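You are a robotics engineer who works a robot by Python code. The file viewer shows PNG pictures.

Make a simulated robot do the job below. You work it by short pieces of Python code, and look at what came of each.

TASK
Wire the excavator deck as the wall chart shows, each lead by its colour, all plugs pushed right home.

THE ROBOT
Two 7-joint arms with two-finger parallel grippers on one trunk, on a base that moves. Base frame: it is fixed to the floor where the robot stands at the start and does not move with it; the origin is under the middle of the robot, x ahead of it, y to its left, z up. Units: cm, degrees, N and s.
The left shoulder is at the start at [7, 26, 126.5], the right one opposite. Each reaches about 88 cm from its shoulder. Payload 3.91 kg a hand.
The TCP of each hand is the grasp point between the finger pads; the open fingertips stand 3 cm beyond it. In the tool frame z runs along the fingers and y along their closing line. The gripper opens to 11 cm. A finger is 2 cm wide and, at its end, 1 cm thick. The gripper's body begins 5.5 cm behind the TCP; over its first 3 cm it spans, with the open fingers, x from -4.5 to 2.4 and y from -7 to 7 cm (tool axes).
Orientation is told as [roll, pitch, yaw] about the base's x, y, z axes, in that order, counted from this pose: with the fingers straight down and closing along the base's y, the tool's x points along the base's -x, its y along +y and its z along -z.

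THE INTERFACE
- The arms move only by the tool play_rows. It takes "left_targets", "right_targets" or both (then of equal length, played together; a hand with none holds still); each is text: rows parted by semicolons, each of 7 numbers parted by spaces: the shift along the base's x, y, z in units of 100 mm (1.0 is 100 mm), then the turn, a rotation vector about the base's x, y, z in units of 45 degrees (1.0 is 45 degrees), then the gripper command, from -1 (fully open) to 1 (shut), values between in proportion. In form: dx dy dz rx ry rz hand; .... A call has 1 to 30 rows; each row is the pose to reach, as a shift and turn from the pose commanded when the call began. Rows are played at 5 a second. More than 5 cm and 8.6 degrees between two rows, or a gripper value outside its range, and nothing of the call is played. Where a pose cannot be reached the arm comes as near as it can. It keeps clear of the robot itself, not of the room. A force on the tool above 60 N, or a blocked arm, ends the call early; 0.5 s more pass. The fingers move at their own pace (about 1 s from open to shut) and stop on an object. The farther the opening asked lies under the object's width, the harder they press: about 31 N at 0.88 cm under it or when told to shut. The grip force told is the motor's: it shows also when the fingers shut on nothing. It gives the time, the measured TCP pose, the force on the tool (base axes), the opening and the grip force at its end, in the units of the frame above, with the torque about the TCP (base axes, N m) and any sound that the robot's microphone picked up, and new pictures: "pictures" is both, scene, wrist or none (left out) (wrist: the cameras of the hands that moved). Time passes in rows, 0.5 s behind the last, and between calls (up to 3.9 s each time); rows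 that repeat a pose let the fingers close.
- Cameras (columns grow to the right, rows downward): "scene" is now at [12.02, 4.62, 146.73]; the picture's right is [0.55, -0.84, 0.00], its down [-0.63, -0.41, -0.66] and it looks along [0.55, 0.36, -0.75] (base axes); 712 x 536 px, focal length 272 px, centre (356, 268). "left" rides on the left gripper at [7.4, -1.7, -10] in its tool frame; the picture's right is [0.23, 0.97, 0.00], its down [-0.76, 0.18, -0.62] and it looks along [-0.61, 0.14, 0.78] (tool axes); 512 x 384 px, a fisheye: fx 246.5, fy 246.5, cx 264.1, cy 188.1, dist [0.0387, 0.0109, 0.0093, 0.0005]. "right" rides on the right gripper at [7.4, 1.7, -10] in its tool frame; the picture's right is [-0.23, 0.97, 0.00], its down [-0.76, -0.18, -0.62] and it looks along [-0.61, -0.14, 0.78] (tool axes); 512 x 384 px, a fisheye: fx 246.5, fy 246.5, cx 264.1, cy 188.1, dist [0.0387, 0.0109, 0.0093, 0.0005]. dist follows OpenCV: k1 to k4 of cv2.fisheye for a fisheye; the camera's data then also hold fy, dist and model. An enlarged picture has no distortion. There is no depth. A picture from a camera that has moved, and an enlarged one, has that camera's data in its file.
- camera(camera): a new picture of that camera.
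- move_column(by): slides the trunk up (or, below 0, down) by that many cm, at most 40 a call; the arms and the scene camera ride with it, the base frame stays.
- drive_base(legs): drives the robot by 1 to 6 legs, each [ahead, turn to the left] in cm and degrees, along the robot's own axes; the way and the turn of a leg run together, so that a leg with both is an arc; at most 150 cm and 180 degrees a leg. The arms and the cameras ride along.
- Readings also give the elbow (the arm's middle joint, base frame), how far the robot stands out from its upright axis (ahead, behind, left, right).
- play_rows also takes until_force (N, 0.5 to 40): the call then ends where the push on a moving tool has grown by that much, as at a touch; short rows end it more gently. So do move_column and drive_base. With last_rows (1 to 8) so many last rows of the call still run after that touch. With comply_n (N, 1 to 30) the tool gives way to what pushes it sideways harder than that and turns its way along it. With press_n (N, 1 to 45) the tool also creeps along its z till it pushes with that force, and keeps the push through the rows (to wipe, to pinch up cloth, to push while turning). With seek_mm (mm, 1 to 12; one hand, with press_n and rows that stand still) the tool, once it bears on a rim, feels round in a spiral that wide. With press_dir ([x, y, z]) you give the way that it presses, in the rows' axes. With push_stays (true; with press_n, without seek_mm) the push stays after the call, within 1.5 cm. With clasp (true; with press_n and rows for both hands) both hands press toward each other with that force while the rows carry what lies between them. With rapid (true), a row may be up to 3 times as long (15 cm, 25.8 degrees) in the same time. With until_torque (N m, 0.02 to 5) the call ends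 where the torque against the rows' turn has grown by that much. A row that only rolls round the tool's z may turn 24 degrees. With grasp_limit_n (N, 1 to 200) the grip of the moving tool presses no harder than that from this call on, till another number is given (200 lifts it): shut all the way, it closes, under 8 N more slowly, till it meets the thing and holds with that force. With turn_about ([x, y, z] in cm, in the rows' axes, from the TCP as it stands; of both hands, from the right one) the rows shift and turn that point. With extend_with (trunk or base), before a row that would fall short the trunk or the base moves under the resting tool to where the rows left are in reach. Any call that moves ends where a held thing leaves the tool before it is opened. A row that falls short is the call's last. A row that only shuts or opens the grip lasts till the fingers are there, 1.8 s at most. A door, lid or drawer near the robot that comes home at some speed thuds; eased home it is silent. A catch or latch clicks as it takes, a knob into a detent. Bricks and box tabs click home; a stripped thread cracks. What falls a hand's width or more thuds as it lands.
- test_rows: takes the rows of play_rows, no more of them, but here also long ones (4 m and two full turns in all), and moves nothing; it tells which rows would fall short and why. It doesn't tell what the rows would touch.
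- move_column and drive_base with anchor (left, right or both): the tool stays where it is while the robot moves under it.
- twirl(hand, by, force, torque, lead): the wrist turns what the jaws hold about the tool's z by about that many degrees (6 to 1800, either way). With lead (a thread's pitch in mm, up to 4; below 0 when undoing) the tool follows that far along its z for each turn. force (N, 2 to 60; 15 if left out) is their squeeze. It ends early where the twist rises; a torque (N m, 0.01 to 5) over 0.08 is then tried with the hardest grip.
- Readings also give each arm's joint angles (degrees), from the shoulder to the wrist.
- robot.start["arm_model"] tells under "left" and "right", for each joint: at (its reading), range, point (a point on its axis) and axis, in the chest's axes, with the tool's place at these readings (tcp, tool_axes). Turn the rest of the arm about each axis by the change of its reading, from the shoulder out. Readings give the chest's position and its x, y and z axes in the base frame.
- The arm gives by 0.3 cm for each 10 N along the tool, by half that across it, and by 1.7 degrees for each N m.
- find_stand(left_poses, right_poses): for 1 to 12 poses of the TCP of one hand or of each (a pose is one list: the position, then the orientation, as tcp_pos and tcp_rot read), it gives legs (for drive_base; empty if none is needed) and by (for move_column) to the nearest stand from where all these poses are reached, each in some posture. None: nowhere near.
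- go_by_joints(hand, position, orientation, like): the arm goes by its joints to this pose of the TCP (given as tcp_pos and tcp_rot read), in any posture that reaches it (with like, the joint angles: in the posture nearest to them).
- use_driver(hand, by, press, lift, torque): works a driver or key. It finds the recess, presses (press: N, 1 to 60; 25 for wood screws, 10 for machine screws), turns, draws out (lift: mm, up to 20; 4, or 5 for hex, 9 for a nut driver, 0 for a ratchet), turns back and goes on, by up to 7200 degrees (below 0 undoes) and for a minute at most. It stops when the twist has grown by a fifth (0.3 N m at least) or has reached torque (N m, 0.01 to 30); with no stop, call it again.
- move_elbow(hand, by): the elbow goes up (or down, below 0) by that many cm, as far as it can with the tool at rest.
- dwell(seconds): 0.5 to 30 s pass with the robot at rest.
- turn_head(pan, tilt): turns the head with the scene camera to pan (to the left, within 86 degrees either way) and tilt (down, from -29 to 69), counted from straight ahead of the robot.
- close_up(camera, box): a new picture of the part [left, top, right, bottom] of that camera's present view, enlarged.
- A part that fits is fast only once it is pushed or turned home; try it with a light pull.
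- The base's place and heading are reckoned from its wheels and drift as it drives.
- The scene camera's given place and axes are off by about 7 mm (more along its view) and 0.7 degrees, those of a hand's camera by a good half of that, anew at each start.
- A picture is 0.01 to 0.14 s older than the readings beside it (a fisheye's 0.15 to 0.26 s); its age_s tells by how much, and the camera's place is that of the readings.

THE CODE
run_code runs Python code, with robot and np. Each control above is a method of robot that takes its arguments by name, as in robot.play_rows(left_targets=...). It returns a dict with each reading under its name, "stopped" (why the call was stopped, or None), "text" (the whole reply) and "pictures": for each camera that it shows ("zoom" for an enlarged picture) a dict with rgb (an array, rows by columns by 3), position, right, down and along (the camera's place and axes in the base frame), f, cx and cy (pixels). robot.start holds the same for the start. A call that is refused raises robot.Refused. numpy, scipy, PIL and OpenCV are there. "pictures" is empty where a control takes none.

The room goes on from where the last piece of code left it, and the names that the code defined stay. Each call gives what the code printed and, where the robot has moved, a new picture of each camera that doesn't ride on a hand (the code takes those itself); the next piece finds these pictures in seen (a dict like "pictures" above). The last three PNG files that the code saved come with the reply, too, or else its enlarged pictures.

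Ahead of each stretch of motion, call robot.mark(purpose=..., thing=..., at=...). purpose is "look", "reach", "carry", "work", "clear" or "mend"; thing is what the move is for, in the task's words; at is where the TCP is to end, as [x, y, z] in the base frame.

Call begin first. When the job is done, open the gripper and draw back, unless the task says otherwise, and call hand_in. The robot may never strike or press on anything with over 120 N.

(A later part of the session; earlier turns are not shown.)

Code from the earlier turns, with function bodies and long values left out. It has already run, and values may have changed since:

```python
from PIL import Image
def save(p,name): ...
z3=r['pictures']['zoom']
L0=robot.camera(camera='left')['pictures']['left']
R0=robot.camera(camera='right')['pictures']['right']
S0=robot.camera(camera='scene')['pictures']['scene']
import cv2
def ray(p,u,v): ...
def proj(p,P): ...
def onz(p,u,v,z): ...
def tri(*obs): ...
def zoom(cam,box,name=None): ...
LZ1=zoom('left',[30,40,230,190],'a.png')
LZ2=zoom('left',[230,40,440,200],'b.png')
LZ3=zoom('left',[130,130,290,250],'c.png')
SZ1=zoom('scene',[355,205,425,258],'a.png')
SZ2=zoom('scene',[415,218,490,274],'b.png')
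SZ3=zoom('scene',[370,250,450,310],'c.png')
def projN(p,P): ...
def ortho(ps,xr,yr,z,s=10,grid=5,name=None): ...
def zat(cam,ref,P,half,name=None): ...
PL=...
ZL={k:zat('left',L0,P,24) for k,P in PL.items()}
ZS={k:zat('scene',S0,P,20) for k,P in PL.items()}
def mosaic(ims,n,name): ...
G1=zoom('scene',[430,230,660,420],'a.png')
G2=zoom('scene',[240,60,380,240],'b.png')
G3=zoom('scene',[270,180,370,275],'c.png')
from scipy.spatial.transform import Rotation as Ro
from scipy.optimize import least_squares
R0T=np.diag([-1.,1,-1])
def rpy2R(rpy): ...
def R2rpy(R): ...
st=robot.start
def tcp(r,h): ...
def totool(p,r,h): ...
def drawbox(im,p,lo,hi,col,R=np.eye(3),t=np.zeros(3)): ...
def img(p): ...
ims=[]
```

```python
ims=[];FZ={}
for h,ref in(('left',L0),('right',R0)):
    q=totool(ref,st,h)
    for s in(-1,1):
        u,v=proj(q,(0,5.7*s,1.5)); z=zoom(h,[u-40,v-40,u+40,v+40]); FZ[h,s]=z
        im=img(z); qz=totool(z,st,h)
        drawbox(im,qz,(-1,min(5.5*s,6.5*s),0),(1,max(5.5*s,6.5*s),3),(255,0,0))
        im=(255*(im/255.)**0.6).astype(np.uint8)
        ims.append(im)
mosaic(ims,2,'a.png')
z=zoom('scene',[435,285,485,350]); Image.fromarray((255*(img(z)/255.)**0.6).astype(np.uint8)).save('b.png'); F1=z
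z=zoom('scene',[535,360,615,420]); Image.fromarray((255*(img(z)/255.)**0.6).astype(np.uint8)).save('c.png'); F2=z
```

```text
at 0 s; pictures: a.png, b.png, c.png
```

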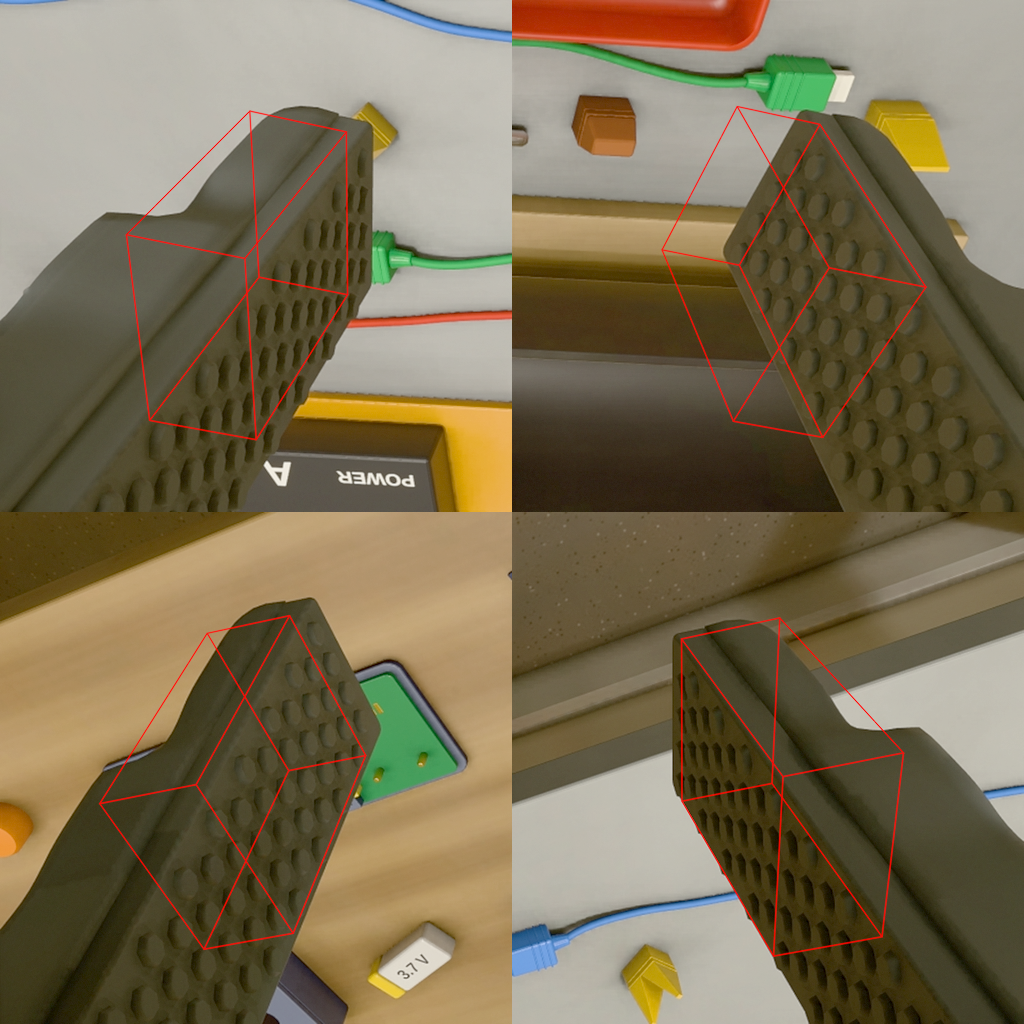

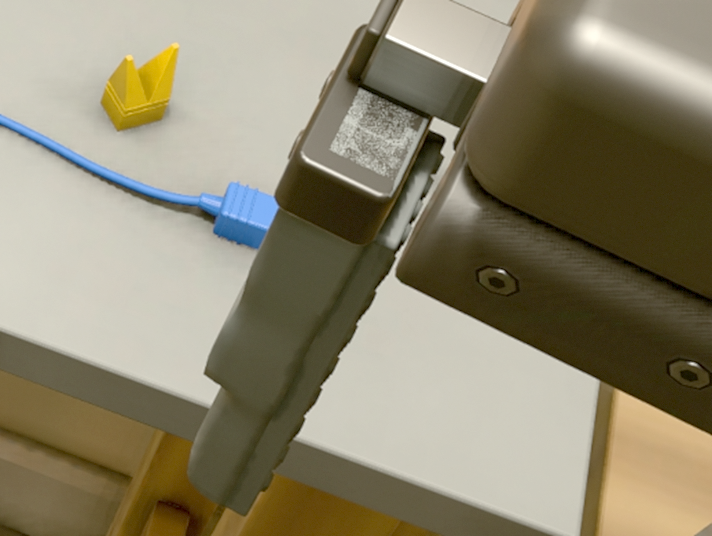

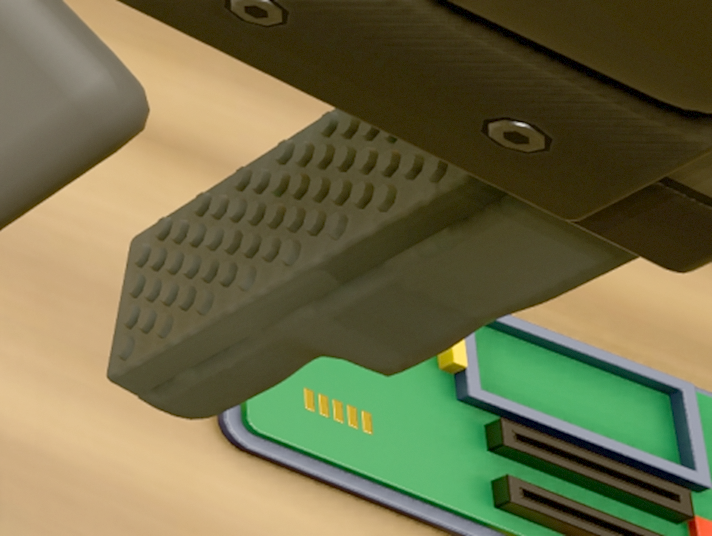

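```python
obsF={('left',-1):[(369,119),(373,287)],('left',1):[(291,111),(211,252)],('right',-1):[(314,86),(381,217)],('right',1):[(162,122),(162,283)]}
for (h,s),o in obsF.items():
    q=totool(FZ[h,s],st,h); qn=dict(q); qn['position']=np.array([7.4,-1.7 if h=='left' else 1.7,-10])
    for x,uv in zip((1,-1),o):
        print(h,s,x,uv,proj(q,(x,5.5*s,3)),proj(qn,(x,5.5*s,3)), round(q['f']))
pts={'T4 tip':[(SZ3,607,360),(LZ1,247,305)],
'T7 tipL':[(G3,137,245),(FZ['left',1],437,169)],
'T7 tipR':[(G3,159,250),(FZ['left',1],394,170)],
'T6 top':[(G3,296,299),(FZ['left',1],102,148)],
'tray RL':[(G3,216,327),(LZ2,246,335)],
'tray FL':[(G3,137,412),(LZ2,273,241)],
'plate screw':[(G3,412,294),(LZ2,138,398)],
'pack FL top':[(SZ1,87,149),(LZ3,407,308)],
'recv rear-left top':[(SZ1,421,318),(LZ3,216,263)],
}
for k,v in pts.items(): print(k,*tri(*v))
```

```text
left -1 1 (369, 119) [345.88 131.45] [350.31 167.69] 1257
left -1 -1 (373, 287) [347.05 294.24] [351.12 327.57] 1257
left 1 1 (291, 111) [224.71 105.99] [229.52 141.38] 1364
left 1 -1 (211, 252) [149.59 249.38] [154.   282.19] 1364
right -1 1 (314, 86) [289.07 103.16] [295.27  96.91] 1362
right -1 -1 (381, 217) [365.18 242.98] [370.95 237.25] 1362
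right 1 1 (162, 122) [169.08 126.5 ] [176.08 119.84] 1280
right 1 -1 (162, 283) [169.43 288.66] [175.85 282.63] 1280
T4 tip [61.37 10.24 87.27] [0.02, 0.02]
T7 tipL [59.07 66.44 86.89] [0.18, 0.18]
T7 tipR [59.51 65.14 86.77] [0.22, 0.22]
T6 top [61.3  55.84 85.95] [0.12, 0.12]
tray RL [56.91 58.58 85.68] [0.31, 0.31]
tray FL [48.09 55.95 87.58] [0.28, 0.28]
plate screw [66.88 51.53 84.31] [0.12, 0.12]
pack FL top [77.46 44.48 85.7 ] [0.11, 0.11]
recv rear-left top [75.62 30.35 86.23] [0.02, 0.02]
at 0 s; pictures: none, as the robot has not moved
```

```python
AM=st['arm_model']
def rodr(a,t):
    K=np.array([[0,-a[2],a[1]],[a[2],0,-a[0]],[-a[1],a[0],0]]); return np.eye(3)+np.sin(t)*K+(1-np.cos(t))*K@K
AMn={h:dict(at=np.array(AM[h]['at']),rg=np.array(AM[h]['range']),pt=np.array(AM[h]['point']),ax=np.array([np.array(a)/np.linalg.norm(a) for a in AM[h]['axis']]),tcp=np.array(AM[h]['tcp']),R=np.array(AM[h]['tool_axes']).T) for h in('left','right')}
def fk(h,q):
    m=AMn[h]; R=np.eye(3);t=np.zeros(3);pts=[];axs=[]
    for i in range(7):
        pts.append(R@m['pt'][i]+t); axs.append(R@m['ax'][i])
        Ri=rodr(m['ax'][i],np.radians(q[i]-m['at'][i])); ti=m['pt'][i]-Ri@m['pt'][i]
        t=R@ti+t; R=R@Ri
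    return R@m['tcp']+t,R@m['R'],np.array(pts),np.array(axs)
def ik(h,P,R,q0,it=60,center=0.0):
    m=AMn[h]; q=np.array(q0,float); lo=m['rg'][:,0]+1; hi=m['rg'][:,1]-1
    for k in range(it):
        p,Rr,pts,axs=fk(h,q)
        e=np.r_[P-p,20*Ro.from_matrix(R@Rr.T).as_rotvec()]
        if np.linalg.norm(e)<0.02 and (center==0 or k>25): break
        J=np.vstack([np.cross(axs,p-pts).T,20*axs.T])
        w=np.ones(7)
        for _ in range(3):
            Jw=J*w; Jp=Jw.T@np.linalg.inv(Jw@Jw.T+1.0*np.eye(6)); dq=Jp@e
            if center and k<25:
                x=(q-(lo+hi)/2)/((hi-lo)/2); g=-center*x**5
                dq=dq+w*((np.eye(7)-Jp@Jw)@g)
            dq=np.degrees(dq); dq*=min(1,20/max(1e-6,abs(dq).max()))
            bad=((q+dq<lo)|(q+dq>hi))&(w>0)
            if not bad.any(): break
            w[bad]=0
        q=np.clip(q+dq,lo,hi)
    p,Rr,pts,axs=fk(h,q)
    e=np.linalg.norm(np.r_[P-p,20*Ro.from_matrix(R@Rr.T).as_rotvec()])
    return q,e
def margin(h,q):
    rg=AMn[h]['rg']; return np.minimum(q-rg[:,0],rg[:,1]-q)
def Rz(d): return Ro.from_euler('z',d,degrees=True).as_matrix()
def Rpick(psi,al):  # psi: heading of plug tip; camera on the tip's side
    a=np.array([np.cos(np.radians(psi)),np.sin(np.radians(psi)),0]); up=np.array([0,0,1.]); s,c=np.sin(np.radians(al)),np.cos(np.radians(al))
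    z=a*s-up*c; x=a*c+up*s; return np.stack([x,np.cross(z,x),z],1)
def Rins(yaw,be): return rpy2R([0,-be,yaw])
print(Rins(0,45),R2rpy(Rpick(98,45)),R2rpy(Rpick(-82,45)))
rng=np.random.default_rng(0)
def tochest(P,R,B): # B=(x,y,heading,zchest)
    Q=Rz(-B[2]); return Q@(np.array(P)-np.array([B[0],B[1],B[3]])),Q@R
def best(h,P,R,B,n=8):
    Pc,Rc=tochest(P,R,B); out=[]
    rg=AMn[h]['rg']
    for i in range(n):
        q0=AMn[h]['at'] if i==0 else rng.uniform(rg[:,0]*0.7+rg[:,1]*0.3,rg[:,0]*0.3+rg[:,1]*0.7)+np.r_[np.zeros(6),rng.uniform(-90,90)]
        q,e=ik(h,Pc,Rc,q0,center=0.3)
        if e<0.1: out.append((margin(h,q).min(),q,fk(h,q)[2][3]))
    out.sort(key=lambda t:-t[0]); return out
PSI={'pL':99,'pR':-81,'bL':99,'bR':-81,'gL':99,'gR':-81,'rL':99,'rR':-81}
SK={'PACK':(80.7,37.2,86),'BOOM':(82.2,30.8,87),'SLEW':(83.8,20.6,87),'TRACK':(85.4,10.6,87),'POWER':(74.3,28.1,86.6),'A':(74.8,24.5,86.6),'B':(75.4,21,86.6),'C':(76,17.4,86.6)}
import time
for B in[(0,0,0,120),(10,2,8.4,120),(12,22,8.4,120)]:
    print('B',B); t=time.time()
    for h in('left','right'):
        for k in('pL','pR','bL','bR','gL','rR'):
            R=Rpick(PSI[k],45); o=best(h,np.array(PL[k])-2.3*R[:,2],R,B,5)
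            print(h,k,(round(o[0][0]),o[0][1].round(0),o[0][2].round(0)) if o else None)
        for k in('PACK','TRACK','C'):
            R=Rins(8.4,45); o=best(h,np.array(SK[k])+[0,0,1]-2.3*R[:,2],R,B,5)
            print(h,k,(round(o[0][0]),o[0][1].round(0),o[0][2].round(0)) if o else None)
    print(time.time()-t)
```

```text
[[-0.71  0.    0.71]
 [ 0.    1.    0.  ]
 [-0.71  0.   -0.71]] [  0.  45. -82.] [ 0. 45. 98.]
B (0, 0, 0, 120)
left pL (12, array([ 75., -11.,  98.,  93.,  37.,   1., 113.]), array([ 43.,  22., -10.]))
left pR (31, array([  59.,   61.,  -72.,   95.,  -53.,   20., -139.]), array([ 25.,  58., -10.]))
left bL None
left bR (39, array([  70.,   30.,  -84.,   86.,  -45.,    6., -121.]), array([ 39.,  42., -12.]))
left gL (18, array([ 82.,  -5., 110.,  63.,  29.,  28., 118.]), array([44., 26., -6.]))
left rR (39, array([  82.,   28., -108.,   57.,  -33.,   37., -126.]), array([41., 41., -6.]))
left PACK (43, array([ 48.,  20., -15.,  60., -27., -57.,  43.]), array([ 36.,  38., -22.]))
left TRACK (19, array([ 70.,  -4., -53.,  26., -21., -48.,  71.]), array([ 43.,  21., -11.]))
left C (39, array([ 55.,  16., -47.,  73., -42., -68.,  91.]), array([ 39.,  34., -19.]))
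right pL None
right pR None
right bL None
right bR None
right gL None
right rR None
right PACK None
right TRACK None
right C None
2.673814535140991
B (10, 2, 8.4, 120)
left pL (2, array([ 51., -21.,  63., 106.,  65., -16., 119.]), array([ 36.,  15., -22.]))
left pR (33, array([  69.,   59.,  -92.,  111.,  -41.,   13., -131.]), array([28., 57., -8.]))
left bL (2, array([  99.,    2., -143.,   98.,  -82.,    4.,   90.]), array([45., 26.,  3.]))
left bR (41, array([  69.,   24.,  -88.,  100.,  -43.,   -5., -114.]), array([ 40.,  39., -13.]))
left gL (3, array([  94.,   26., -137.,   72.,  -81.,  -14.,   51.]), array([42., 41., -0.]))
left rR (44, array([  77.,   28.,  -97.,   77.,  -40.,   21., -126.]), array([41., 41., -8.]))
left PACK (39, array([ 49.,  24., -37.,  78., -45., -58.,  79.]), array([ 35.,  40., -21.]))
left TRACK (18, array([ 61.,  -5., -57.,  56., -27., -66.,  81.]), array([ 41.,  20., -17.]))
left C (31, array([ 47.,   8., -45.,  88., -49., -81.,  94.]), array([ 36.,  29., -24.]))
right pL None
right pR None
right bL (2, array([  72.,  -21.,  -96.,   52.,  -38.,    3., -112.]), array([ 39.,  -9., -11.]))
right bR None
right gL None
right rR None
right PACK None
right TRACK (26, array([ 67.,   3., -66.,  60., -44., -59., 104.]), array([ 42., -25., -14.]))
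right C (19, array([ 57.,  -4., -60.,  72., -45., -78., 104.]), array([ 39., -21., -19.]))
2.2956693172454834
B (12, 22, 8.4, 120)
left pL None
left pR (24, array([  57.,   35.,  -77.,  120.,  -51.,  -15., -113.]), array([ 35.,  45., -17.]))
left bL None
left bR (19, array([  64.,   -4.,  -85.,   84.,  -46.,  -17., -110.]), array([ 41.,  21., -16.]))
left gL (1, array([  97.,    3., -143.,   89.,  -83.,    4.,   82.]), array([45., 26.,  2.]))
left rR (30, array([  74.,    7.,  -94.,   75.,  -39.,    5., -115.]), array([ 43.,  27., -10.]))
left PACK (29, array([ 47.,   6., -46.,  83., -28., -78.,  74.]), array([ 36.,  28., -24.]))
left TRACK None
left C (7, array([ 48., -16., -70.,  70.,  30., -85.,  41.]), array([ 34.,  13., -23.]))
right pL None
right pR None
right bL (35, array([  67.,   12.,  -89.,  100.,  -43.,  -14., -108.]), array([ 42., -31., -14.]))
right bR (3, array([  99.,  -10., -140.,  103.,  -81.,   11.,  104.]), array([ 44., -17.,   4.]))
right gL None
right rR None
right PACK (19, array([ 58.,  -4., -61.,  67., -36., -74.,  95.]), array([ 40., -21., -19.]))
right TRACK (36, array([ 36.,  13., -15.,  91., -42., -75.,  58.]), array([ 31., -34., -28.]))
right C (27, array([ 29.,   9., -23., 106., -43., -88.,  68.]), array([ 28., -31., -31.]))
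2.7397403717041016
at 0 s; pictures: none, as the robot has not moved
```

```python
def pk(k,al=45):
    R=Rpick(PSI[k],al); return np.array(PL[k])-2.3*R[:,2],R
def ins(k,be=45):
    R=Rins(8.4,be); return np.array(SK[k])+[0,0,1]-2.3*R[:,2],R
tasks=[('left',*pk(k),k) for k in('pR','bR','gR','rR')]+[('left',*ins(k),k) for k in('PACK','BOOM','SLEW','A')]+[('right',*ins(k),k) for k in('TRACK','POWER','B','C')]+[('right',*pk('rL'),'rL')]
seed={'left':[[65,25,-85,90,-45,0,-120],[50,15,-45,75,-40,-65,80]],'right':[[65,10,-88,90,-43,-10,-110],[50,10,-45,75,-40,-65,80]]}
def evalB(B):
    out=[]
    for h,P,R,k in tasks:
        Pc,Rc=tochest(P,R,B); q,e=ik(h,Pc,Rc,seed[h][0 if k in PL else 1],center=0.3)
        out.append(round(margin(h,q).min()) if e<0.1 else -1)
    return out
print([t[0][0]+t[3] for t in tasks])
for z in(116,122,126.5):
  for B in[(13,6,25),(10,8,20),(10,12,15),(12,16,12),(10,20,8.4),(14,20,8.4),(14,24,8.4),(12,14,20)]:
    print(z,B,evalB((*B,z)))
```

```text
['lpR', 'lbR', 'lgR', 'lrR', 'lPACK', 'lBOOM', 'lSLEW', 'lA', 'rTRACK', 'rPOWER', 'rB', 'rC', 'rrL']
116 (13, 6, 25) [36, 23, 40, 25, 26, 19, 7, 16, 22, 13, 11, 12, 13]
116 (10, 8, 20) [36, 25, 42, 27, 28, 21, 8, 18, 30, 20, 18, 18, 5]
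116 (10, 12, 15) [30, 25, 40, 31, 30, 23, 10, 19, 33, 21, 20, 20, 5]
116 (12, 16, 12) [22, 24, 39, 33, 28, 23, 11, 19, 31, 18, 18, 19, 11]
116 (10, 20, 8.4) [23, 22, 39, 31, 28, 22, 9, 18, 28, 22, 22, 23, 12]
116 (14, 20, 8.4) [15, 23, 38, 35, 27, 22, 12, 17, 27, 17, 18, 18, 14]
116 (14, 24, 8.4) [16, 17, 38, 30, 25, 19, 7, 16, 25, 16, 18, 19, 21]
116 (12, 14, 20) [30, 18, 39, 23, 24, 16, 3, 13, 25, 14, 14, 15, 21]
122 (13, 6, 25) [39, 23, 37, 23, 27, 20, 7, 21, 32, 21, 19, 20, 10]
122 (10, 8, 20) [40, 24, 39, 24, 29, 21, 7, 22, 40, 27, 26, 26, -1]
122 (10, 12, 15) [36, 25, 44, 29, 32, 24, 10, 23, 43, 26, 28, 29, 1]
122 (12, 16, 12) [29, 24, 43, 31, 33, 25, 12, 23, 40, 27, 27, 28, 9]
122 (10, 20, 8.4) [29, 21, 44, 30, 32, 24, 9, 21, 41, 28, 32, 34, 9]
122 (14, 20, 8.4) [22, 23, 42, 34, 34, 26, 13, 23, 36, 25, 27, 28, 13]
122 (14, 24, 8.4) [23, 17, 42, 28, 30, 22, 7, 19, 31, 25, 27, 29, 20]
122 (12, 14, 20) [36, 17, 37, 21, 26, 18, 2, 17, 38, 22, 23, 24, 19]
126.5 (13, 6, 25) [35, 22, 35, 20, 27, 19, 5, 22, 40, 27, 26, 26, 5]
126.5 (10, 8, 20) [37, 23, 37, 21, 28, 20, 4, 23, 47, 28, 32, 33, -1]
126.5 (10, 12, 15) [41, 24, 41, 26, 32, 24, 8, 25, 45, 27, 35, 36, -1]
126.5 (12, 16, 12) [34, 23, 44, 30, 34, 26, 11, 25, 47, 30, 34, 35, 5]
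126.5 (10, 20, 8.4) [35, 21, 44, 28, 32, 24, 7, 23, 46, 31, 39, 41, 5]
126.5 (14, 20, 8.4) [28, 23, 46, 32, 36, 28, 13, 25, 47, 32, 34, 36, 10]
126.5 (14, 24, 8.4) [29, 17, 44, 27, 32, 23, 6, 20, 47, 32, 35, 38, 18]
126.5 (12, 14, 20) [42, 16, 35, 19, 25, 17, -1, 18, 46, 28, 30, 31, 16]
at 0 s; pictures: none, as the robot has not moved
```

```python
SZ4=zoom('scene',[335,200,425,267]); SZ5=zoom('scene',[410,218,500,286])
print(robot.find_stand(left_poses=[list(ins(k)[0])+list(R2rpy(ins(k)[1])) for k in('PACK','BOOM','SLEW')],right_poses=[list(ins(k)[0])+list(R2rpy(ins(k)[1])) for k in('TRACK','POWER','C')])['text'])
robot.mark(purpose='look',thing='room on the left before driving to the deck',at=st['left_tcp_pos'])
r=robot.turn_head(pan=80,tilt=35); print(r['text'])
```

```text
legs: [[0.0, 45.0], [21.21, 0.0], [0.0, -45.0]]
by: -10.0
t: 1.5
left_tcp_pos: [47.74, 39.78, 115.01]
left_tcp_rot: [0.0, 0.0, -0.1]
left_ft_force: [1.1, -1.1, -0.3]
left_moment: [-0.01, 0.0, 0.04]
left_width: 11.0
left_grip_force: 0.2
left_joint angles: [-32.2, 143.5, 22.0, 110.7, -51.7, 31.9, 148.0]
left_elbow: [26.2, 47.55, 151.36]
right_tcp_pos: [31.7, -2.52, 118.24]
right_tcp_rot: [-0.1, 0.0, 0.0]
right_ft_force: [-0.5, 0.8, 0.0]
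right_moment: [0.0, 0.0, 0.01]
right_width: 11.0
right_grip_force: 0.0
right_joint angles: [122.0, 4.3, -81.5, 128.4, -76.6, 31.0, -139.7]
right_elbow: [39.2, -25.5, 147.13]
trunk travel left (down, up): [-77.5, 16.5]
robot x, y, heading: [0.22, -0.16, 0.2]
stands out: [53.1, 28.4, 55.8, 33.3]
chest position: [-0.03, -0.01, 126.54]
chest axes: [[1.0, 0.0, -0.0002], [0.0, 1.0, -0.0002], [0.0002, 0.0002, 1.0]]
head pan, tilt: [79.9, 35.0]
at 2 s; pictures: scene, 039_zoom.png, 040_zoom.png
```

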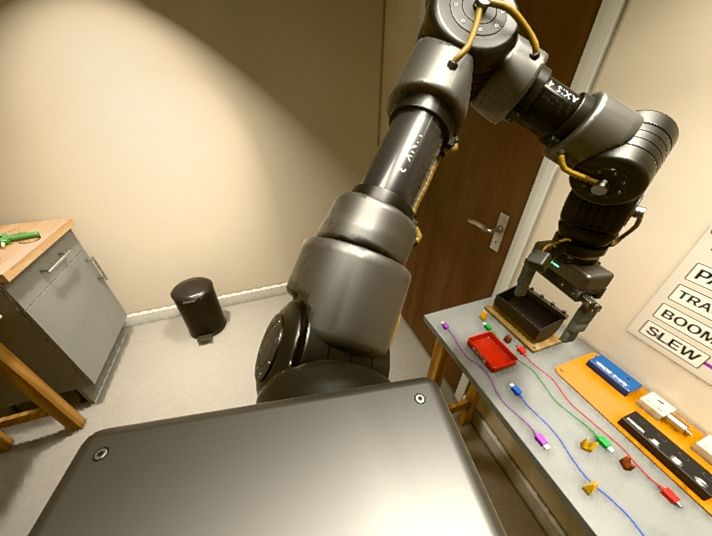

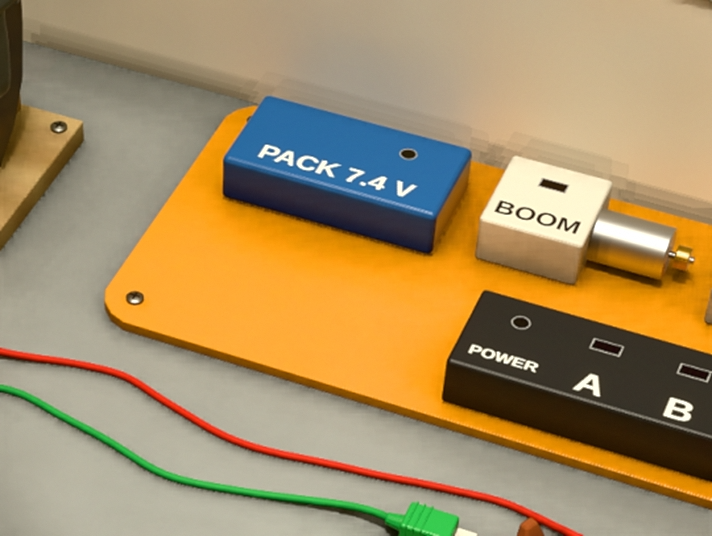

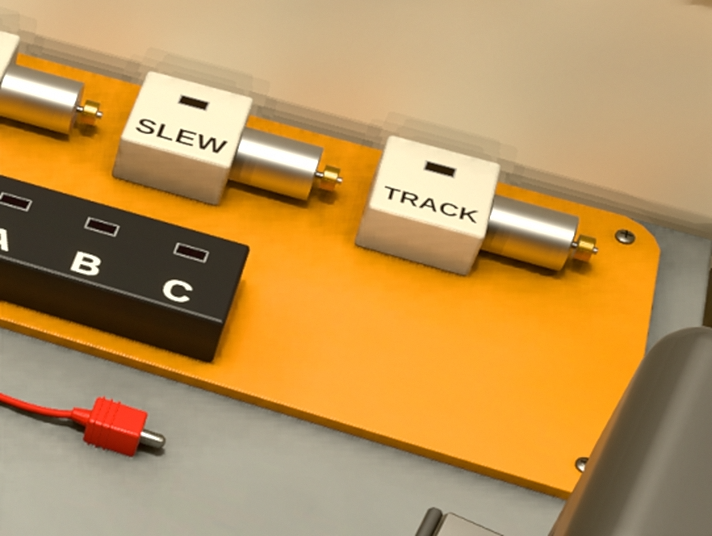

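```python
S1=seen['scene']
robot.mark(purpose='reach',thing='stand in front of the excavator deck',at=[53.8,61.1,115])
r=robot.drive_base(legs=[[3,52],[14,0],[3,-42]]); print(r['text'])
r=robot.turn_head(pan=8,tilt=48); print(r['text']); cur=r
```

```text
t: 7.3
left_tcp_pos: [53.02, 62.21, 115.08]
left_tcp_rot: [-0.1, 0.0, 10.7]
left_ft_force: [-0.2, 0.3, 0.5]
left_moment: [0.01, -0.01, 0.0]
left_width: 11.0
left_grip_force: 0.0
left_joint angles: [-32.2, 143.4, 22.0, 110.7, -51.8, 31.9, 148.0]
left_elbow: [29.83, 65.7, 151.36]
right_tcp_pos: [44.87, 17.69, 118.33]
right_tcp_rot: [0.0, 0.0, 10.6]
right_ft_force: [-0.2, -1.1, -0.3]
right_moment: [0.05, -0.03, 0.01]
right_width: 11.0
right_grip_force: 0.1
right_joint angles: [121.9, 4.2, -81.6, 128.3, -76.6, 31.0, -139.7]
right_elbow: [56.56, -4.02, 147.14]
trunk travel left (down, up): [-77.5, 16.5]
robot x, y, heading: [13.49, 14.38, 10.7]
stands out: [53.0, 28.4, 55.9, 33.1]
chest position: [13.38, 14.07, 126.56]
chest axes: [[0.9826, 0.1859, 0.0002], [-0.1859, 0.9826, -0.0007], [-0.0003, 0.0007, 1.0]]
head pan, tilt: [79.9, 35.0]
t: 9.2
left_tcp_pos: [53.05, 62.19, 115.08]
left_tcp_rot: [0.0, 0.0, 10.8]
left_ft_force: [0.9, 0.7, 0.4]
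left_moment: [0.02, 0.01, 0.01]
left_width: 11.0
left_grip_force: 0.0
left_joint angles: [-32.2, 143.5, 22.0, 110.7, -51.8, 31.9, 148.0]
left_elbow: [29.83, 65.7, 151.36]
right_tcp_pos: [44.91, 17.65, 118.32]
right_tcp_rot: [0.0, 0.0, 10.7]
right_ft_force: [0.6, 0.3, -0.1]
right_moment: [-0.02, -0.04, 0.0]
right_width: 11.0
right_grip_force: 0.1
right_joint angles: [121.9, 4.2, -81.6, 128.3, -76.6, 31.0, -139.7]
right_elbow: [56.56, -4.02, 147.14]
trunk travel left (down, up): [-77.5, 16.5]
robot x, y, heading: [13.49, 14.38, 10.7]
stands out: [53.1, 28.4, 55.8, 33.2]
chest position: [13.48, 14.14, 126.55]
chest axes: [[0.9825, 0.1865, -0.0002], [-0.1865, 0.9825, -0.0002], [0.0001, 0.0002, 1.0]]
head pan, tilt: [7.9, 48.1]
at 9 s; pictures: scene
```

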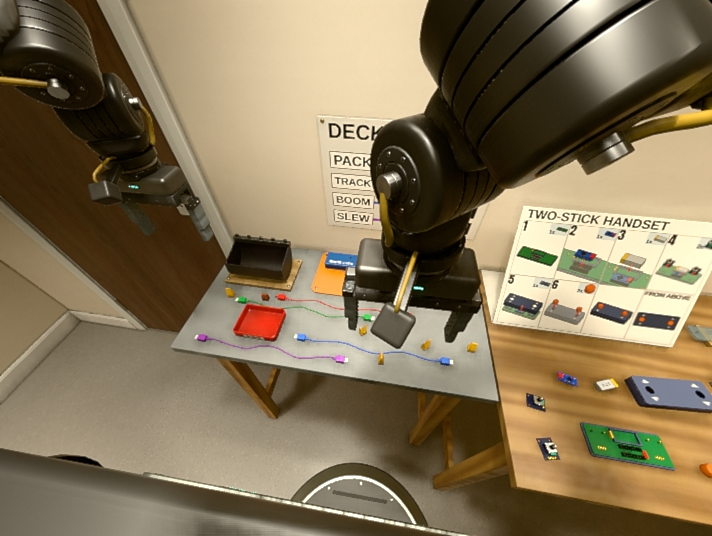

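```python
def snap(cam): return robot.camera(camera=cam)['pictures'][cam]
L1=snap('left');R1=snap('right');S2=snap('scene'); cur1=cur
mosaic([L1['rgb'],R1['rgb']],2,'a.png')
RZ1=zat('right',R1,(66,22,84),70,'b.png')
ortho([R1,RZ1],(40,95),(-10,70),84,s=11,name='c.png');
```

```text
at 9 s; pictures: a.png, b.png, c.png
```

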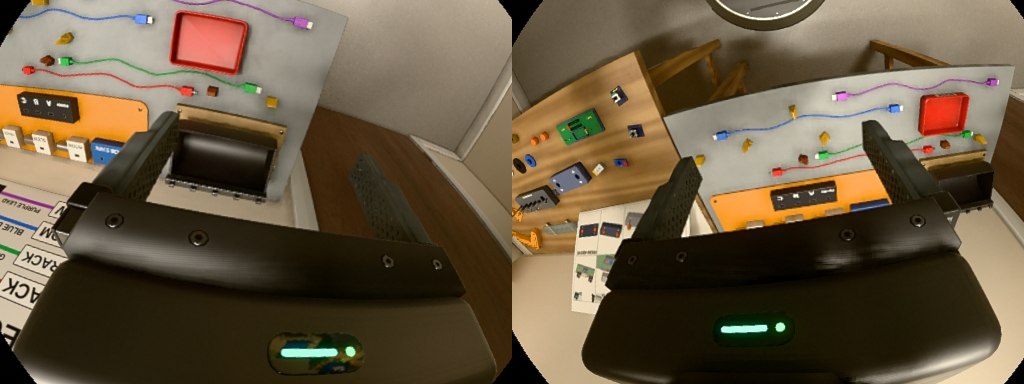

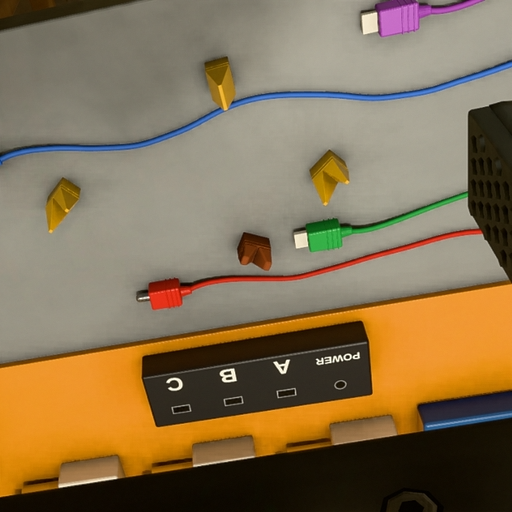

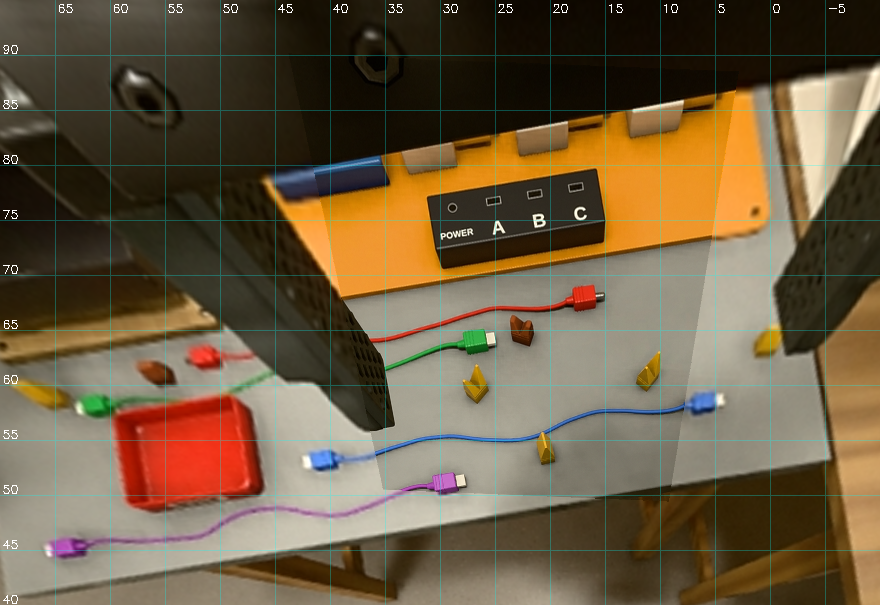

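```python
FE={k:np.array(v,float) for k,v in SK.items()}
FE.update({'sFL':np.array([69.3,43.8,84.1]),'sFR':np.array([75.8,1.1,84.1]),'sRR':np.array([89.4,3.2,84.1]),'bFR':np.array([66.9,51.5,84.4]),'bRR':np.array([76.7,53,84.4]),'bFL':np.array([64,70,84.4])})
# first triangulate the rear sockets
ims=[]
ZL1={k:zat('left',L1,P,22) for k,P in FE.items() if 8<proj(L1,P)[0]<504 and 8<proj(L1,P)[1]<376 and k not in('sFR','sRR')}
ZR1={k:zat('right',R1,FE[k],22) for k in('POWER','A','B','C','sFR','bFR')}
def patch(p,P,half=2.5,s=40): return ortho(p,(P[0]-half,P[0]+half),(P[1]-half,P[1]+half),P[2],s=s,grid=0)
def lab(im,t): im=im.copy(); cv2.putText(im,t,(3,14),0,0.5,(0,255,0),1); return im
mosaic([lab(patch(z,FE[k]),'L'+k) for k,z in ZL1.items()]+[lab(patch(z,FE[k]),'R'+k) for k,z in ZR1.items()]+[lab(patch([z3,SZ4,SZ5],FE[k]),'S'+k) for k in FE],7,'a.png')
```

```text
Traceback (most recent call last):
  File "code16", line 6, in <module>
    ZL1={k:zat('left',L1,P,22) for k,P in FE.items() if 8<proj(L1,P)[0]<504 and 8<proj(L1,P)[1]<376 and k not in('sFR','sRR')}
           ~~~^^^^^^^^^^^^^^^^
  File "code6", line 5, in zat
    return zoom(cam,[u-half,v-half,u+half,v+half],name)
  File "code3", line 31, in zoom
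    z=robot.close_up(camera=cam,box=[int(round(b)) for b in box])['pictures']['zoom']
      ~~~~~~~~~~~~~~^^^^^^^^^^^^^^^^^^^^^^^^^^^^^^^^^^^^^^^^^^^^^
Refused: -13 is not a number from 0 to 512
at 9 s; pictures: 051_zoom.png, 052_zoom.png, 053_zoom.png
```

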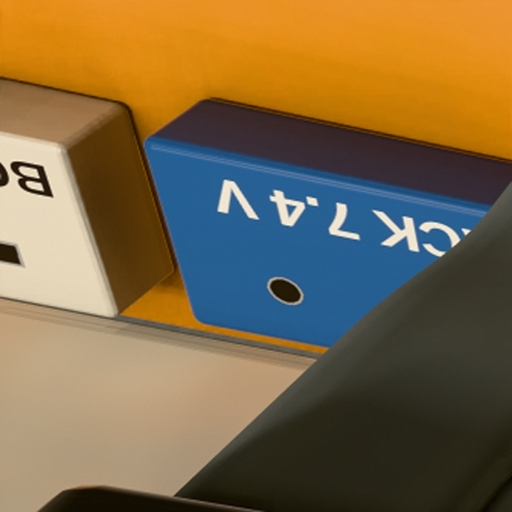

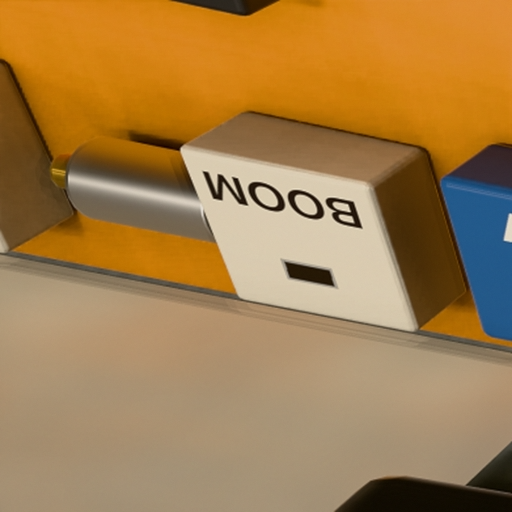

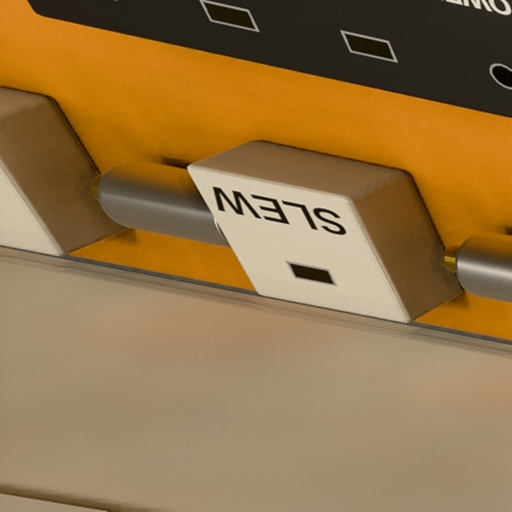

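```python
def zoom(cam,box,name=None):
    W,H=(712,536) if cam=='scene' else (512,384)
    b=np.array(box,float)
    for i,M in((0,W),(1,H)):
        if b[i]<0: b[i+2]-=b[i]; b[i]=0
        if b[i+2]>M: b[i]-=b[i+2]-M; b[i+2]=M
    b=np.clip(b,0,[W,H,W,H])
    z=robot.close_up(camera=cam,box=[int(round(x)) for x in b])['pictures']['zoom']
    z['cam']=cam
    if name: save(z,name)
    return z
ZL1={k:zat('left',L1,P,22) for k,P in FE.items() if 2<proj(L1,P)[0]<504 and 8<proj(L1,P)[1]<376 and k not in('sFR','sRR')}
ZR1={k:zat('right',R1,FE[k],22) for k in('POWER','A','B','C','sFR','bFR','bFL')}
ZS2={k:zat('scene',S2,FE[k],20) for k in('sFL','bFR','bRR','bFL')}
def patch(p,P,half=2.5,s=40): return ortho(p,(P[0]-half,P[0]+half+1e-6),(P[1]-half,P[1]+half+1e-6),P[2],s=s,grid=0)
def lab(im,t): im=im.copy(); cv2.putText(im,t,(3,14),0,0.5,(0,255,0),1); return im
mosaic([lab(patch(z,FE[k]),'L'+k) for k,z in ZL1.items()]+[lab(patch(z,FE[k]),'R'+k) for k,z in ZR1.items()]+[lab(patch(z,FE[k]),'S2'+k) for k,z in ZS2.items()]+[lab(patch([z3,G3,SZ4,SZ5],FE[k]),'S'+k) for k in FE],7,'a.png')
```

```text
at 9 s; pictures: a.png
```

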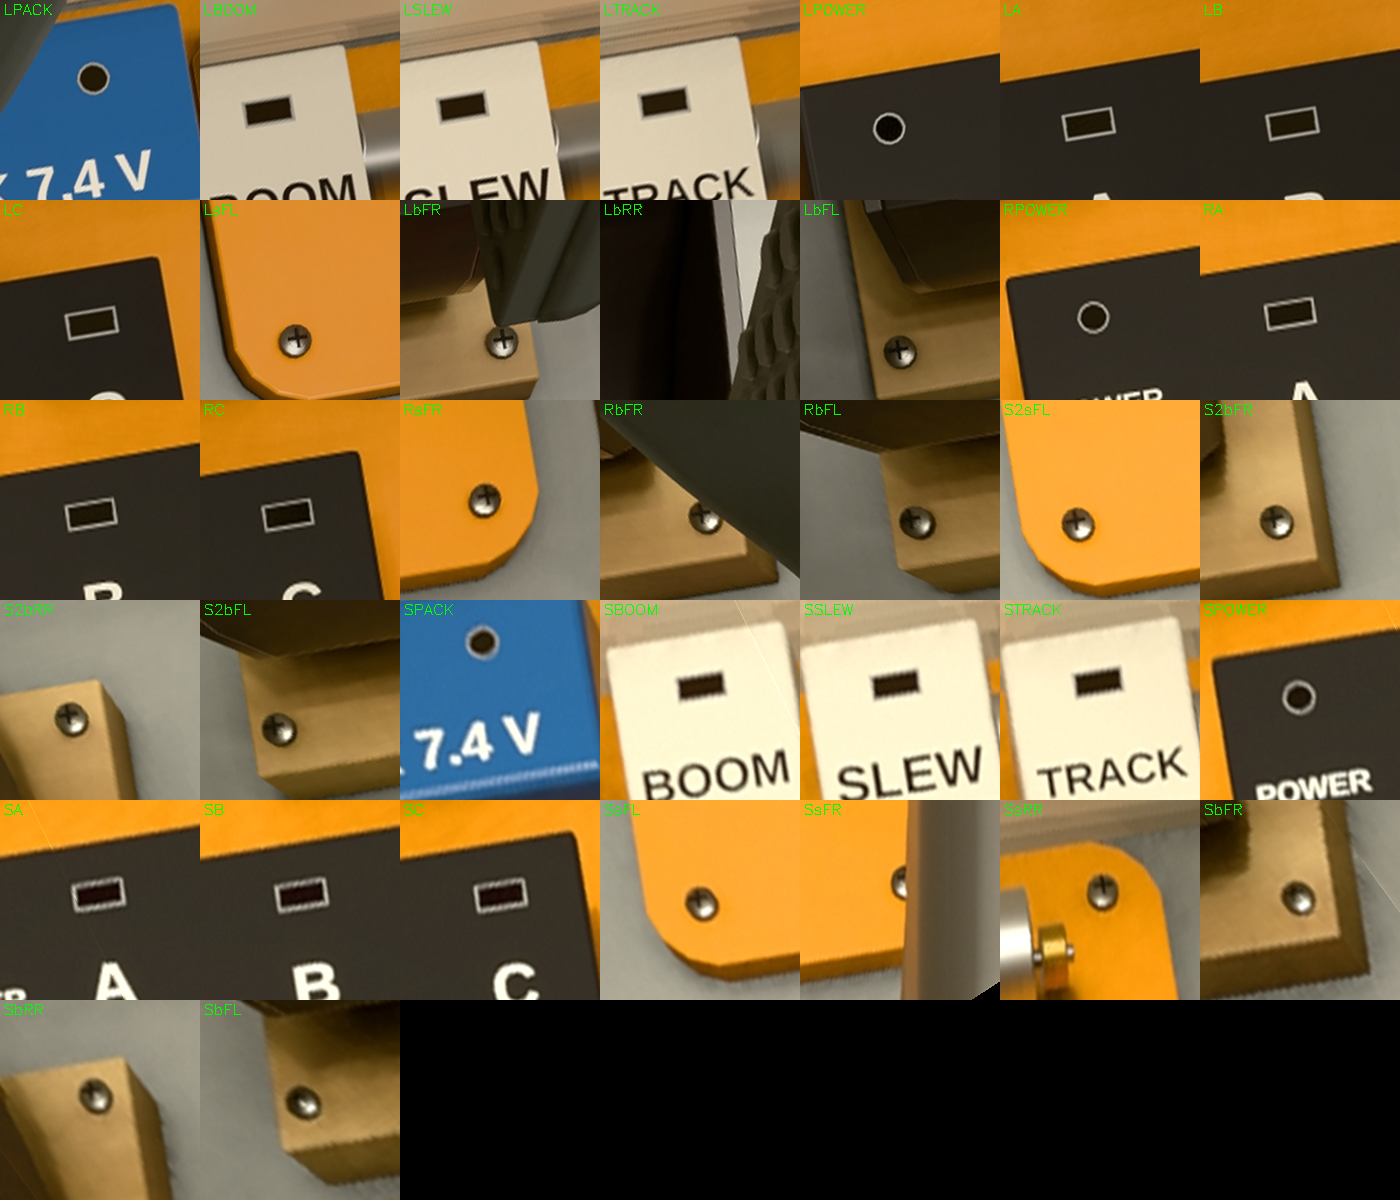

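```python
def gray(im): return cv2.cvtColor(im,cv2.COLOR_RGB2GRAY).astype(np.float32)
def subpix(res):
    _,mx,_,(c,r)=cv2.minMaxLoc(res); d=[0,0]
    if 0<c<res.shape[1]-1: a,b,e=res[r,c-1:c+2]; d[0]=0.5*(a-e)/(a-2*b+e-1e-9)
    if 0<r<res.shape[0]-1: a,b,e=res[r-1:r+2,c]; d[1]=0.5*(a-e)/(a-2*b+e-1e-9)
    return c+d[0],r+d[1],mx
def mktpl(z,P,c,r,hw,hh):
    g=gray(patch(z,P))
    for _ in range(2):
        t=cv2.getRectSubPix(g,(2*hw+1,2*hh+1),(c,r)); big=cv2.getRectSubPix(g,(2*hw+13,2*hh+13),(c,r))
        x,y,_=subpix(cv2.matchTemplate(big,t[::-1,::-1].copy(),cv2.TM_CCOEFF_NORMED)); c+=(x-6)/2; r+=(y-6)/2
    return cv2.getRectSubPix(g,(2*hw+1,2*hh+1),(c,r))
TP={}
TP['PACK']=mktpl(ZL1['PACK'],FE['PACK'],93,78,22,22)
for k in('BOOM','SLEW','TRACK'): TP[k]=mktpl(ZL1['BOOM'],FE['BOOM'],69,110,33,22)
TP['POWER']=mktpl(ZR1['POWER'],FE['POWER'],93,117,22,22)
for k in'ABC': TP[k]=mktpl(ZR1['A'],FE['A'],90,113,33,22)
d=np.hypot(*np.mgrid[-22:23,-22:23]); scr=np.clip(d-15.5,0,1).astype(np.float32)
def locate(z,k,P=None,half=2.0,zc=None):
    P=FE[k] if P is None else P; zc=z if zc is None else zc
    pa=patch(zc,P,half)
    if k in TP: g=gray(pa); t=TP[k]
    else:
        f=pa.astype(np.float32); g=np.clip((f[...,0]-f[...,2])/(f[...,0]+25),0,0.5); t=scr
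    x,y,sc=subpix(cv2.matchTemplate(g,t,cv2.TM_CCOEFF_NORMED)); x+=t.shape[1]//2; y+=t.shape[0]//2
    Q=np.array([P[0]+half-y/40,P[1]+half-x/40,P[2]])
    return proj(zc,Q),sc,Q
def camR(p):
    M=np.stack([p['right'],p['down'],p['along']],1); U,_,V=np.linalg.svd(M); return U@V
OBS=[]
def dirc(p,u,v): return camR(p).T@ray(p,u,v)[1]
def addobs(cam,view,ep,p,k,uv,sig=0.0006): OBS.append(dict(cam=cam,view=view,ep=ep,pos=np.array(p['position'],float),R=camR(p),d=dirc(p,*uv),k=k,sig=sig))
def auto(cam,view,ep,z,k,thr=0.7,zc=None):
    uv,sc,Q=locate(z,k,zc=zc)
    if sc>thr: addobs(cam,view,ep,z,k,uv,0.0005 if k in TP else 0.0012)
    print(view,k,round(sc,2),Q,end=' | ')
for k,z in ZL1.items():
    if k not in('bRR',): auto('left','L1',1,z,k)
for k,z in ZR1.items():
    if k!='bFR': auto('right','R1',1,z,k)
for k,z in ZS2.items(): auto('scene','S2',1,z,k)
for k,z in dict(PACK=SZ1,BOOM=SZ1,POWER=SZ1,A=SZ1,SLEW=SZ2,TRACK=SZ2,B=SZ2,C=SZ2,sFL=SZ4,sRR=SZ5,bFR=G3,bRR=G3,bFL=G3).items(): auto('scene','S0',0,z,k)
for k,z in dict(POWER=LZ3,A=LZ3,sFL=LZ3,sFR=LZ1,bFR=LZ2,bRR=LZ2).items(): auto('left','L0',0,z,k)
FOB=[]
def addfinger(h,z,r,s,x,uv,w,sig=0.0015):
    q=totool(z,r,h); FOB.append(dict(cam=h,pos=q['position'],R=camR(q),d=dirc(q,*uv),s=s,x=x,w=w,sig=sig))
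for (h,s),o in obsF.items():
    for x,uv in zip((1,-1),o): addfinger(h,FZ[h,s],st,s,x,uv,11.0)
for s,x,uv,z in[(1,1,(247,517),F1),(-1,1,(107,377),F2),(-1,-1,(132,238),F2)]:
    q=totool(z,st,'right'); FOB.append(dict(cam='scene',pos=q['position'],R=camR(q),d=dirc(q,*uv),s=s,x=x,w=11.0,sig=0.003))
CAMS=['left','right','scene']; CAL={c:np.zeros(6) for c in CAMS}; VW={}; FP=np.zeros(3); EP=np.zeros(3)
def BA(verbose=True,vs=(0.03,0.05)):
    global FP,EP
    ks=sorted({o['k'] for o in OBS}); vws=sorted({o['view'] for o in OBS})
    x0=np.r_[np.concatenate([CAL[c] for c in CAMS]),FP,EP,np.concatenate([FE[k] for k in ks]),np.concatenate([VW.get(v,np.zeros(6)) for v in vws])]
    ci=np.array([CAMS.index(o['cam']) for o in OBS]); ki=np.array([ks.index(o['k']) for o in OBS]); vi=np.array([vws.index(o['view']) for o in OBS])
    pos=np.array([o['pos'] for o in OBS]); Rm=np.array([o['R'] for o in OBS]); D=np.array([o['d'] for o in OBS]); sg=np.array([o['sig'] for o in OBS]); e0=np.array([o['ep']==0 for o in OBS])
    fci=np.array([CAMS.index(o['cam']) for o in FOB]); fpos=np.array([o['pos'] for o in FOB]); fR=np.array([o['R'] for o in FOB]); fD=np.array([o['d'] for o in FOB]); fs=np.array([o['sig'] for o in FOB])
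    fx=np.array([o['x'] for o in FOB]); fsn=np.array([o['s'] for o in FOB]); fw=np.array([o['w'] for o in FOB])
    F0=np.array([FE[k] for k in ks]); n=len(ks)
    def ang(P,pos,Rm,c,D):
        l=np.einsum('nji,nj->ni',Rm,P-pos)-c[:,:3]
        l=Ro.from_rotvec(-np.radians(c[:,3:])).apply(l); l/=np.linalg.norm(l,axis=1)[:,None]
        return l-D
    def res(x,parts=False):
        C=x[:18].reshape(3,6); fp=x[18:21]; ep=x[21:24]; F=x[24:24+3*n].reshape(n,3); V=x[24+3*n:].reshape(-1,6)
        P=F[ki].copy(); c0=np.array([70,25,0]); P[e0]=(P[e0]-c0)@Rz(ep[2]).T+c0+[ep[0],ep[1],0]
        r1=ang(P,pos,Rm,C[ci]+V[vi],D)
        Pf=np.stack([fx*(1+fp[0]),fsn*(fw/2+fp[1]),np.full(len(fx),3+fp[2])],1)
        r2=ang(Pf,fpos,fR,C[fci],fD)
        if parts: return r1,r2
        pr=[C[:2,:3].ravel()/0.3,C[:2,3:].ravel()/0.35,C[2,:3]/0.6,C[2,3:]/0.6,fp/[0.06,0.08,0.08],ep/[1,1,1],(F-F0).ravel()/3,(V[:,:3]/vs[0]).ravel(),(V[:,3:]/vs[1]).ravel()]
        eq=lambda a,b:(F[ks.index(a),2]-F[ks.index(b),2])/0.01 if a in ks and b in ks else 0
        pr.append([eq('A','B'),eq('B','C'),eq('A','POWER'),eq('BOOM','SLEW'),eq('SLEW','TRACK'),eq('sFL','sFR'),eq('sFR','sRR'),eq('bFR','bFL'),eq('bFR','bRR')])
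        return np.r_[(r1/sg[:,None]).ravel(),(r2/fs[:,None]).ravel(),np.concatenate(pr)]
    s=least_squares(res,x0,loss='soft_l1',f_scale=2.5,max_nfev=60); x=s.x
    cov=np.linalg.inv(s.jac.T@s.jac); sd=np.sqrt(np.diag(cov))
    for i,c in enumerate(CAMS): CAL[c]=x[6*i:6*i+6].copy()
    FP=x[18:21].copy();EP=x[21:24].copy()
    for i,k in enumerate(ks): FE[k]=x[24+3*i:27+3*i].copy()
    for i,v in enumerate(vws): VW[v]=x[24+3*n+6*i:30+3*n+6*i].copy()
    if verbose:
        print('\ncost',s.cost)
        for i,c in enumerate(CAMS): print(c,CAL[c],sd[6*i:6*i+6])
        print('FP',FP,'EP',EP)
        for i,k in enumerate(ks): print(k,FE[k],sd[24+3*i:27+3*i])
        r1,r2=res(x,True); e=np.linalg.norm(r1,axis=1)*1000
        print('mrad rms',np.sqrt((e**2).mean()),[(o['view'],o['k'],round(v,1)) for o,v in zip(OBS,e) if v>1.5]); print('finger',np.linalg.norm(r2,axis=1)*1000)
        print('views',{v:(round(np.linalg.norm(VW[v][:3]),2),round(np.linalg.norm(VW[v][3:]),2)) for v in vws})
def cal(p,cam=None,view=None):
    c=CAL[cam or p['cam']]+(VW[view] if view in VW else 0); R=camR(p); q=dict(p)
    q['position']=np.array(p['position'])+R@c[:3]; R=R@Ro.from_rotvec(np.radians(c[3:])).as_matrix()
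    q['right'],q['down'],q['along']=R.T; return q
BA()
```

```text
L1 PACK 1.0 [81.25 37.37 86.  ] | L1 BOOM 1.0 [81.93 31.6  87.  ] | L1 SLEW 1.0 [83.64 21.55 87.  ] | L1 TRACK 1.0 [85.35 11.5  87.  ] | L1 POWER 0.95 [73.6  28.38 86.6 ] | L1 A 0.94 [74.21 24.8  86.6 ] | L1 B 0.95 [74.82 21.2  86.6 ] | L1 C 0.95 [75.43 17.62 86.6 ] | L1 sFL 0.67 [68.28 43.94 84.1 ] | L1 bFR 0.59 [65.74 51.36 84.4 ] | L1 bFL 0.68 [62.71 69.99 84.4 ] | R1 POWER 1.0 [73.87 28.27 86.6 ] | R1 A 0.99 [74.47 24.75 86.6 ] | R1 B 0.97 [75.05 21.24 86.6 ] | R1 C 0.97 [75.63 17.72 86.6 ] | R1 sFR 0.62 [75.76  1.51 84.1 ] | R1 bFL 0.65 [63.47 69.56 84.4 ] | S2 sFL 0.58 [68.66 44.35 84.1 ] | S2 bFR 0.56 [66.28 51.94 84.4 ] | S2 bRR 0.58 [76.27 53.67 84.4 ] | S2 bFL 0.64 [63.27 70.51 84.4 ] | S0 PACK 0.91 [82.15 37.63 86.  ] | S0 BOOM 0.99 [82.54 30.75 87.  ] | S0 POWER 0.94 [74.35 28.1  86.6 ] | S0 A 0.95 [74.95 24.53 86.6 ] | S0 SLEW 1.0 [84.2  20.72 87.  ] | S0 TRACK 0.99 [85.86 10.65 87.  ] | S0 B 0.94 [75.54 20.97 86.6 ] | S0 C 0.95 [76.13 17.4  86.6 ] | S0 sFL 0.55 [69.15 43.7  84.1 ] | S0 sRR 0.58 [89.57  3.12 84.1 ] | S0 bFR 0.58 [66.77 51.4  84.4 ] | S0 bRR 0.54 [76.62 52.96 84.4 ] | S0 bFL 0.57 [63.76 69.8  84.4 ] | L0 POWER 0.9 [74.35 28.1  86.6 ] | L0 A 0.9 [74.94 24.5  86.6 ] | L0 sFL 0.53 [69.13 43.75 84.1 ] | L0 sFR 0.49 [76.09  0.68 84.1 ] | L0 bFR 0.62 [66.56 51.39 84.4 ] | L0 bRR 0.57 [76.53 52.97 84.4 ] | 
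cost 14.304345053186635
left [-0.49 -0.09  0.48 -0.12 -0.01 -0.27] [0.05 0.08 0.15 0.25 0.17 0.11]
right [-0.08  0.25 -0.61  0.04  0.06 -0.54] [0.08 0.08 0.16 0.21 0.25 0.13]
scene [ 0.4   0.08  0.21  0.06 -0.02 -0.22] [0.27 0.25 0.27 0.22 0.23 0.28]
FP [-0.02  0.05  0.01] EP [ 0.47 -0.55 -0.3 ]
A [74.56 24.85 86.76] [0.25 0.15 0.32]
B [75.18 21.3  86.76] [0.25 0.16 0.32]
BOOM [82.57 31.3  86.75] [0.31 0.14 0.35]
C [75.81 17.75 86.76] [0.26 0.17 0.32]
PACK [80.96 37.63 86.73] [0.31 0.13 0.36]
POWER [73.93 28.4  86.76] [0.24 0.14 0.32]
SLEW [84.33 21.24 86.75] [0.32 0.18 0.35]
TRACK [86.1  11.17 86.75] [0.33 0.22 0.35]
mrad rms 0.0845103939630264 []
finger [2.03 1.81 1.56 1.27 0.98 1.9  1.67 3.48 2.21 1.1  1.4 ]
views {'L0': (np.float64(0.0), np.float64(0.0)), 'L1': (np.float64(0.0), np.float64(0.0)), 'R1': (np.float64(0.0), np.float64(0.01)), 'S0': (np.float64(0.0), np.float64(0.0))}
at 9 s; pictures: none, as the robot has not moved
```

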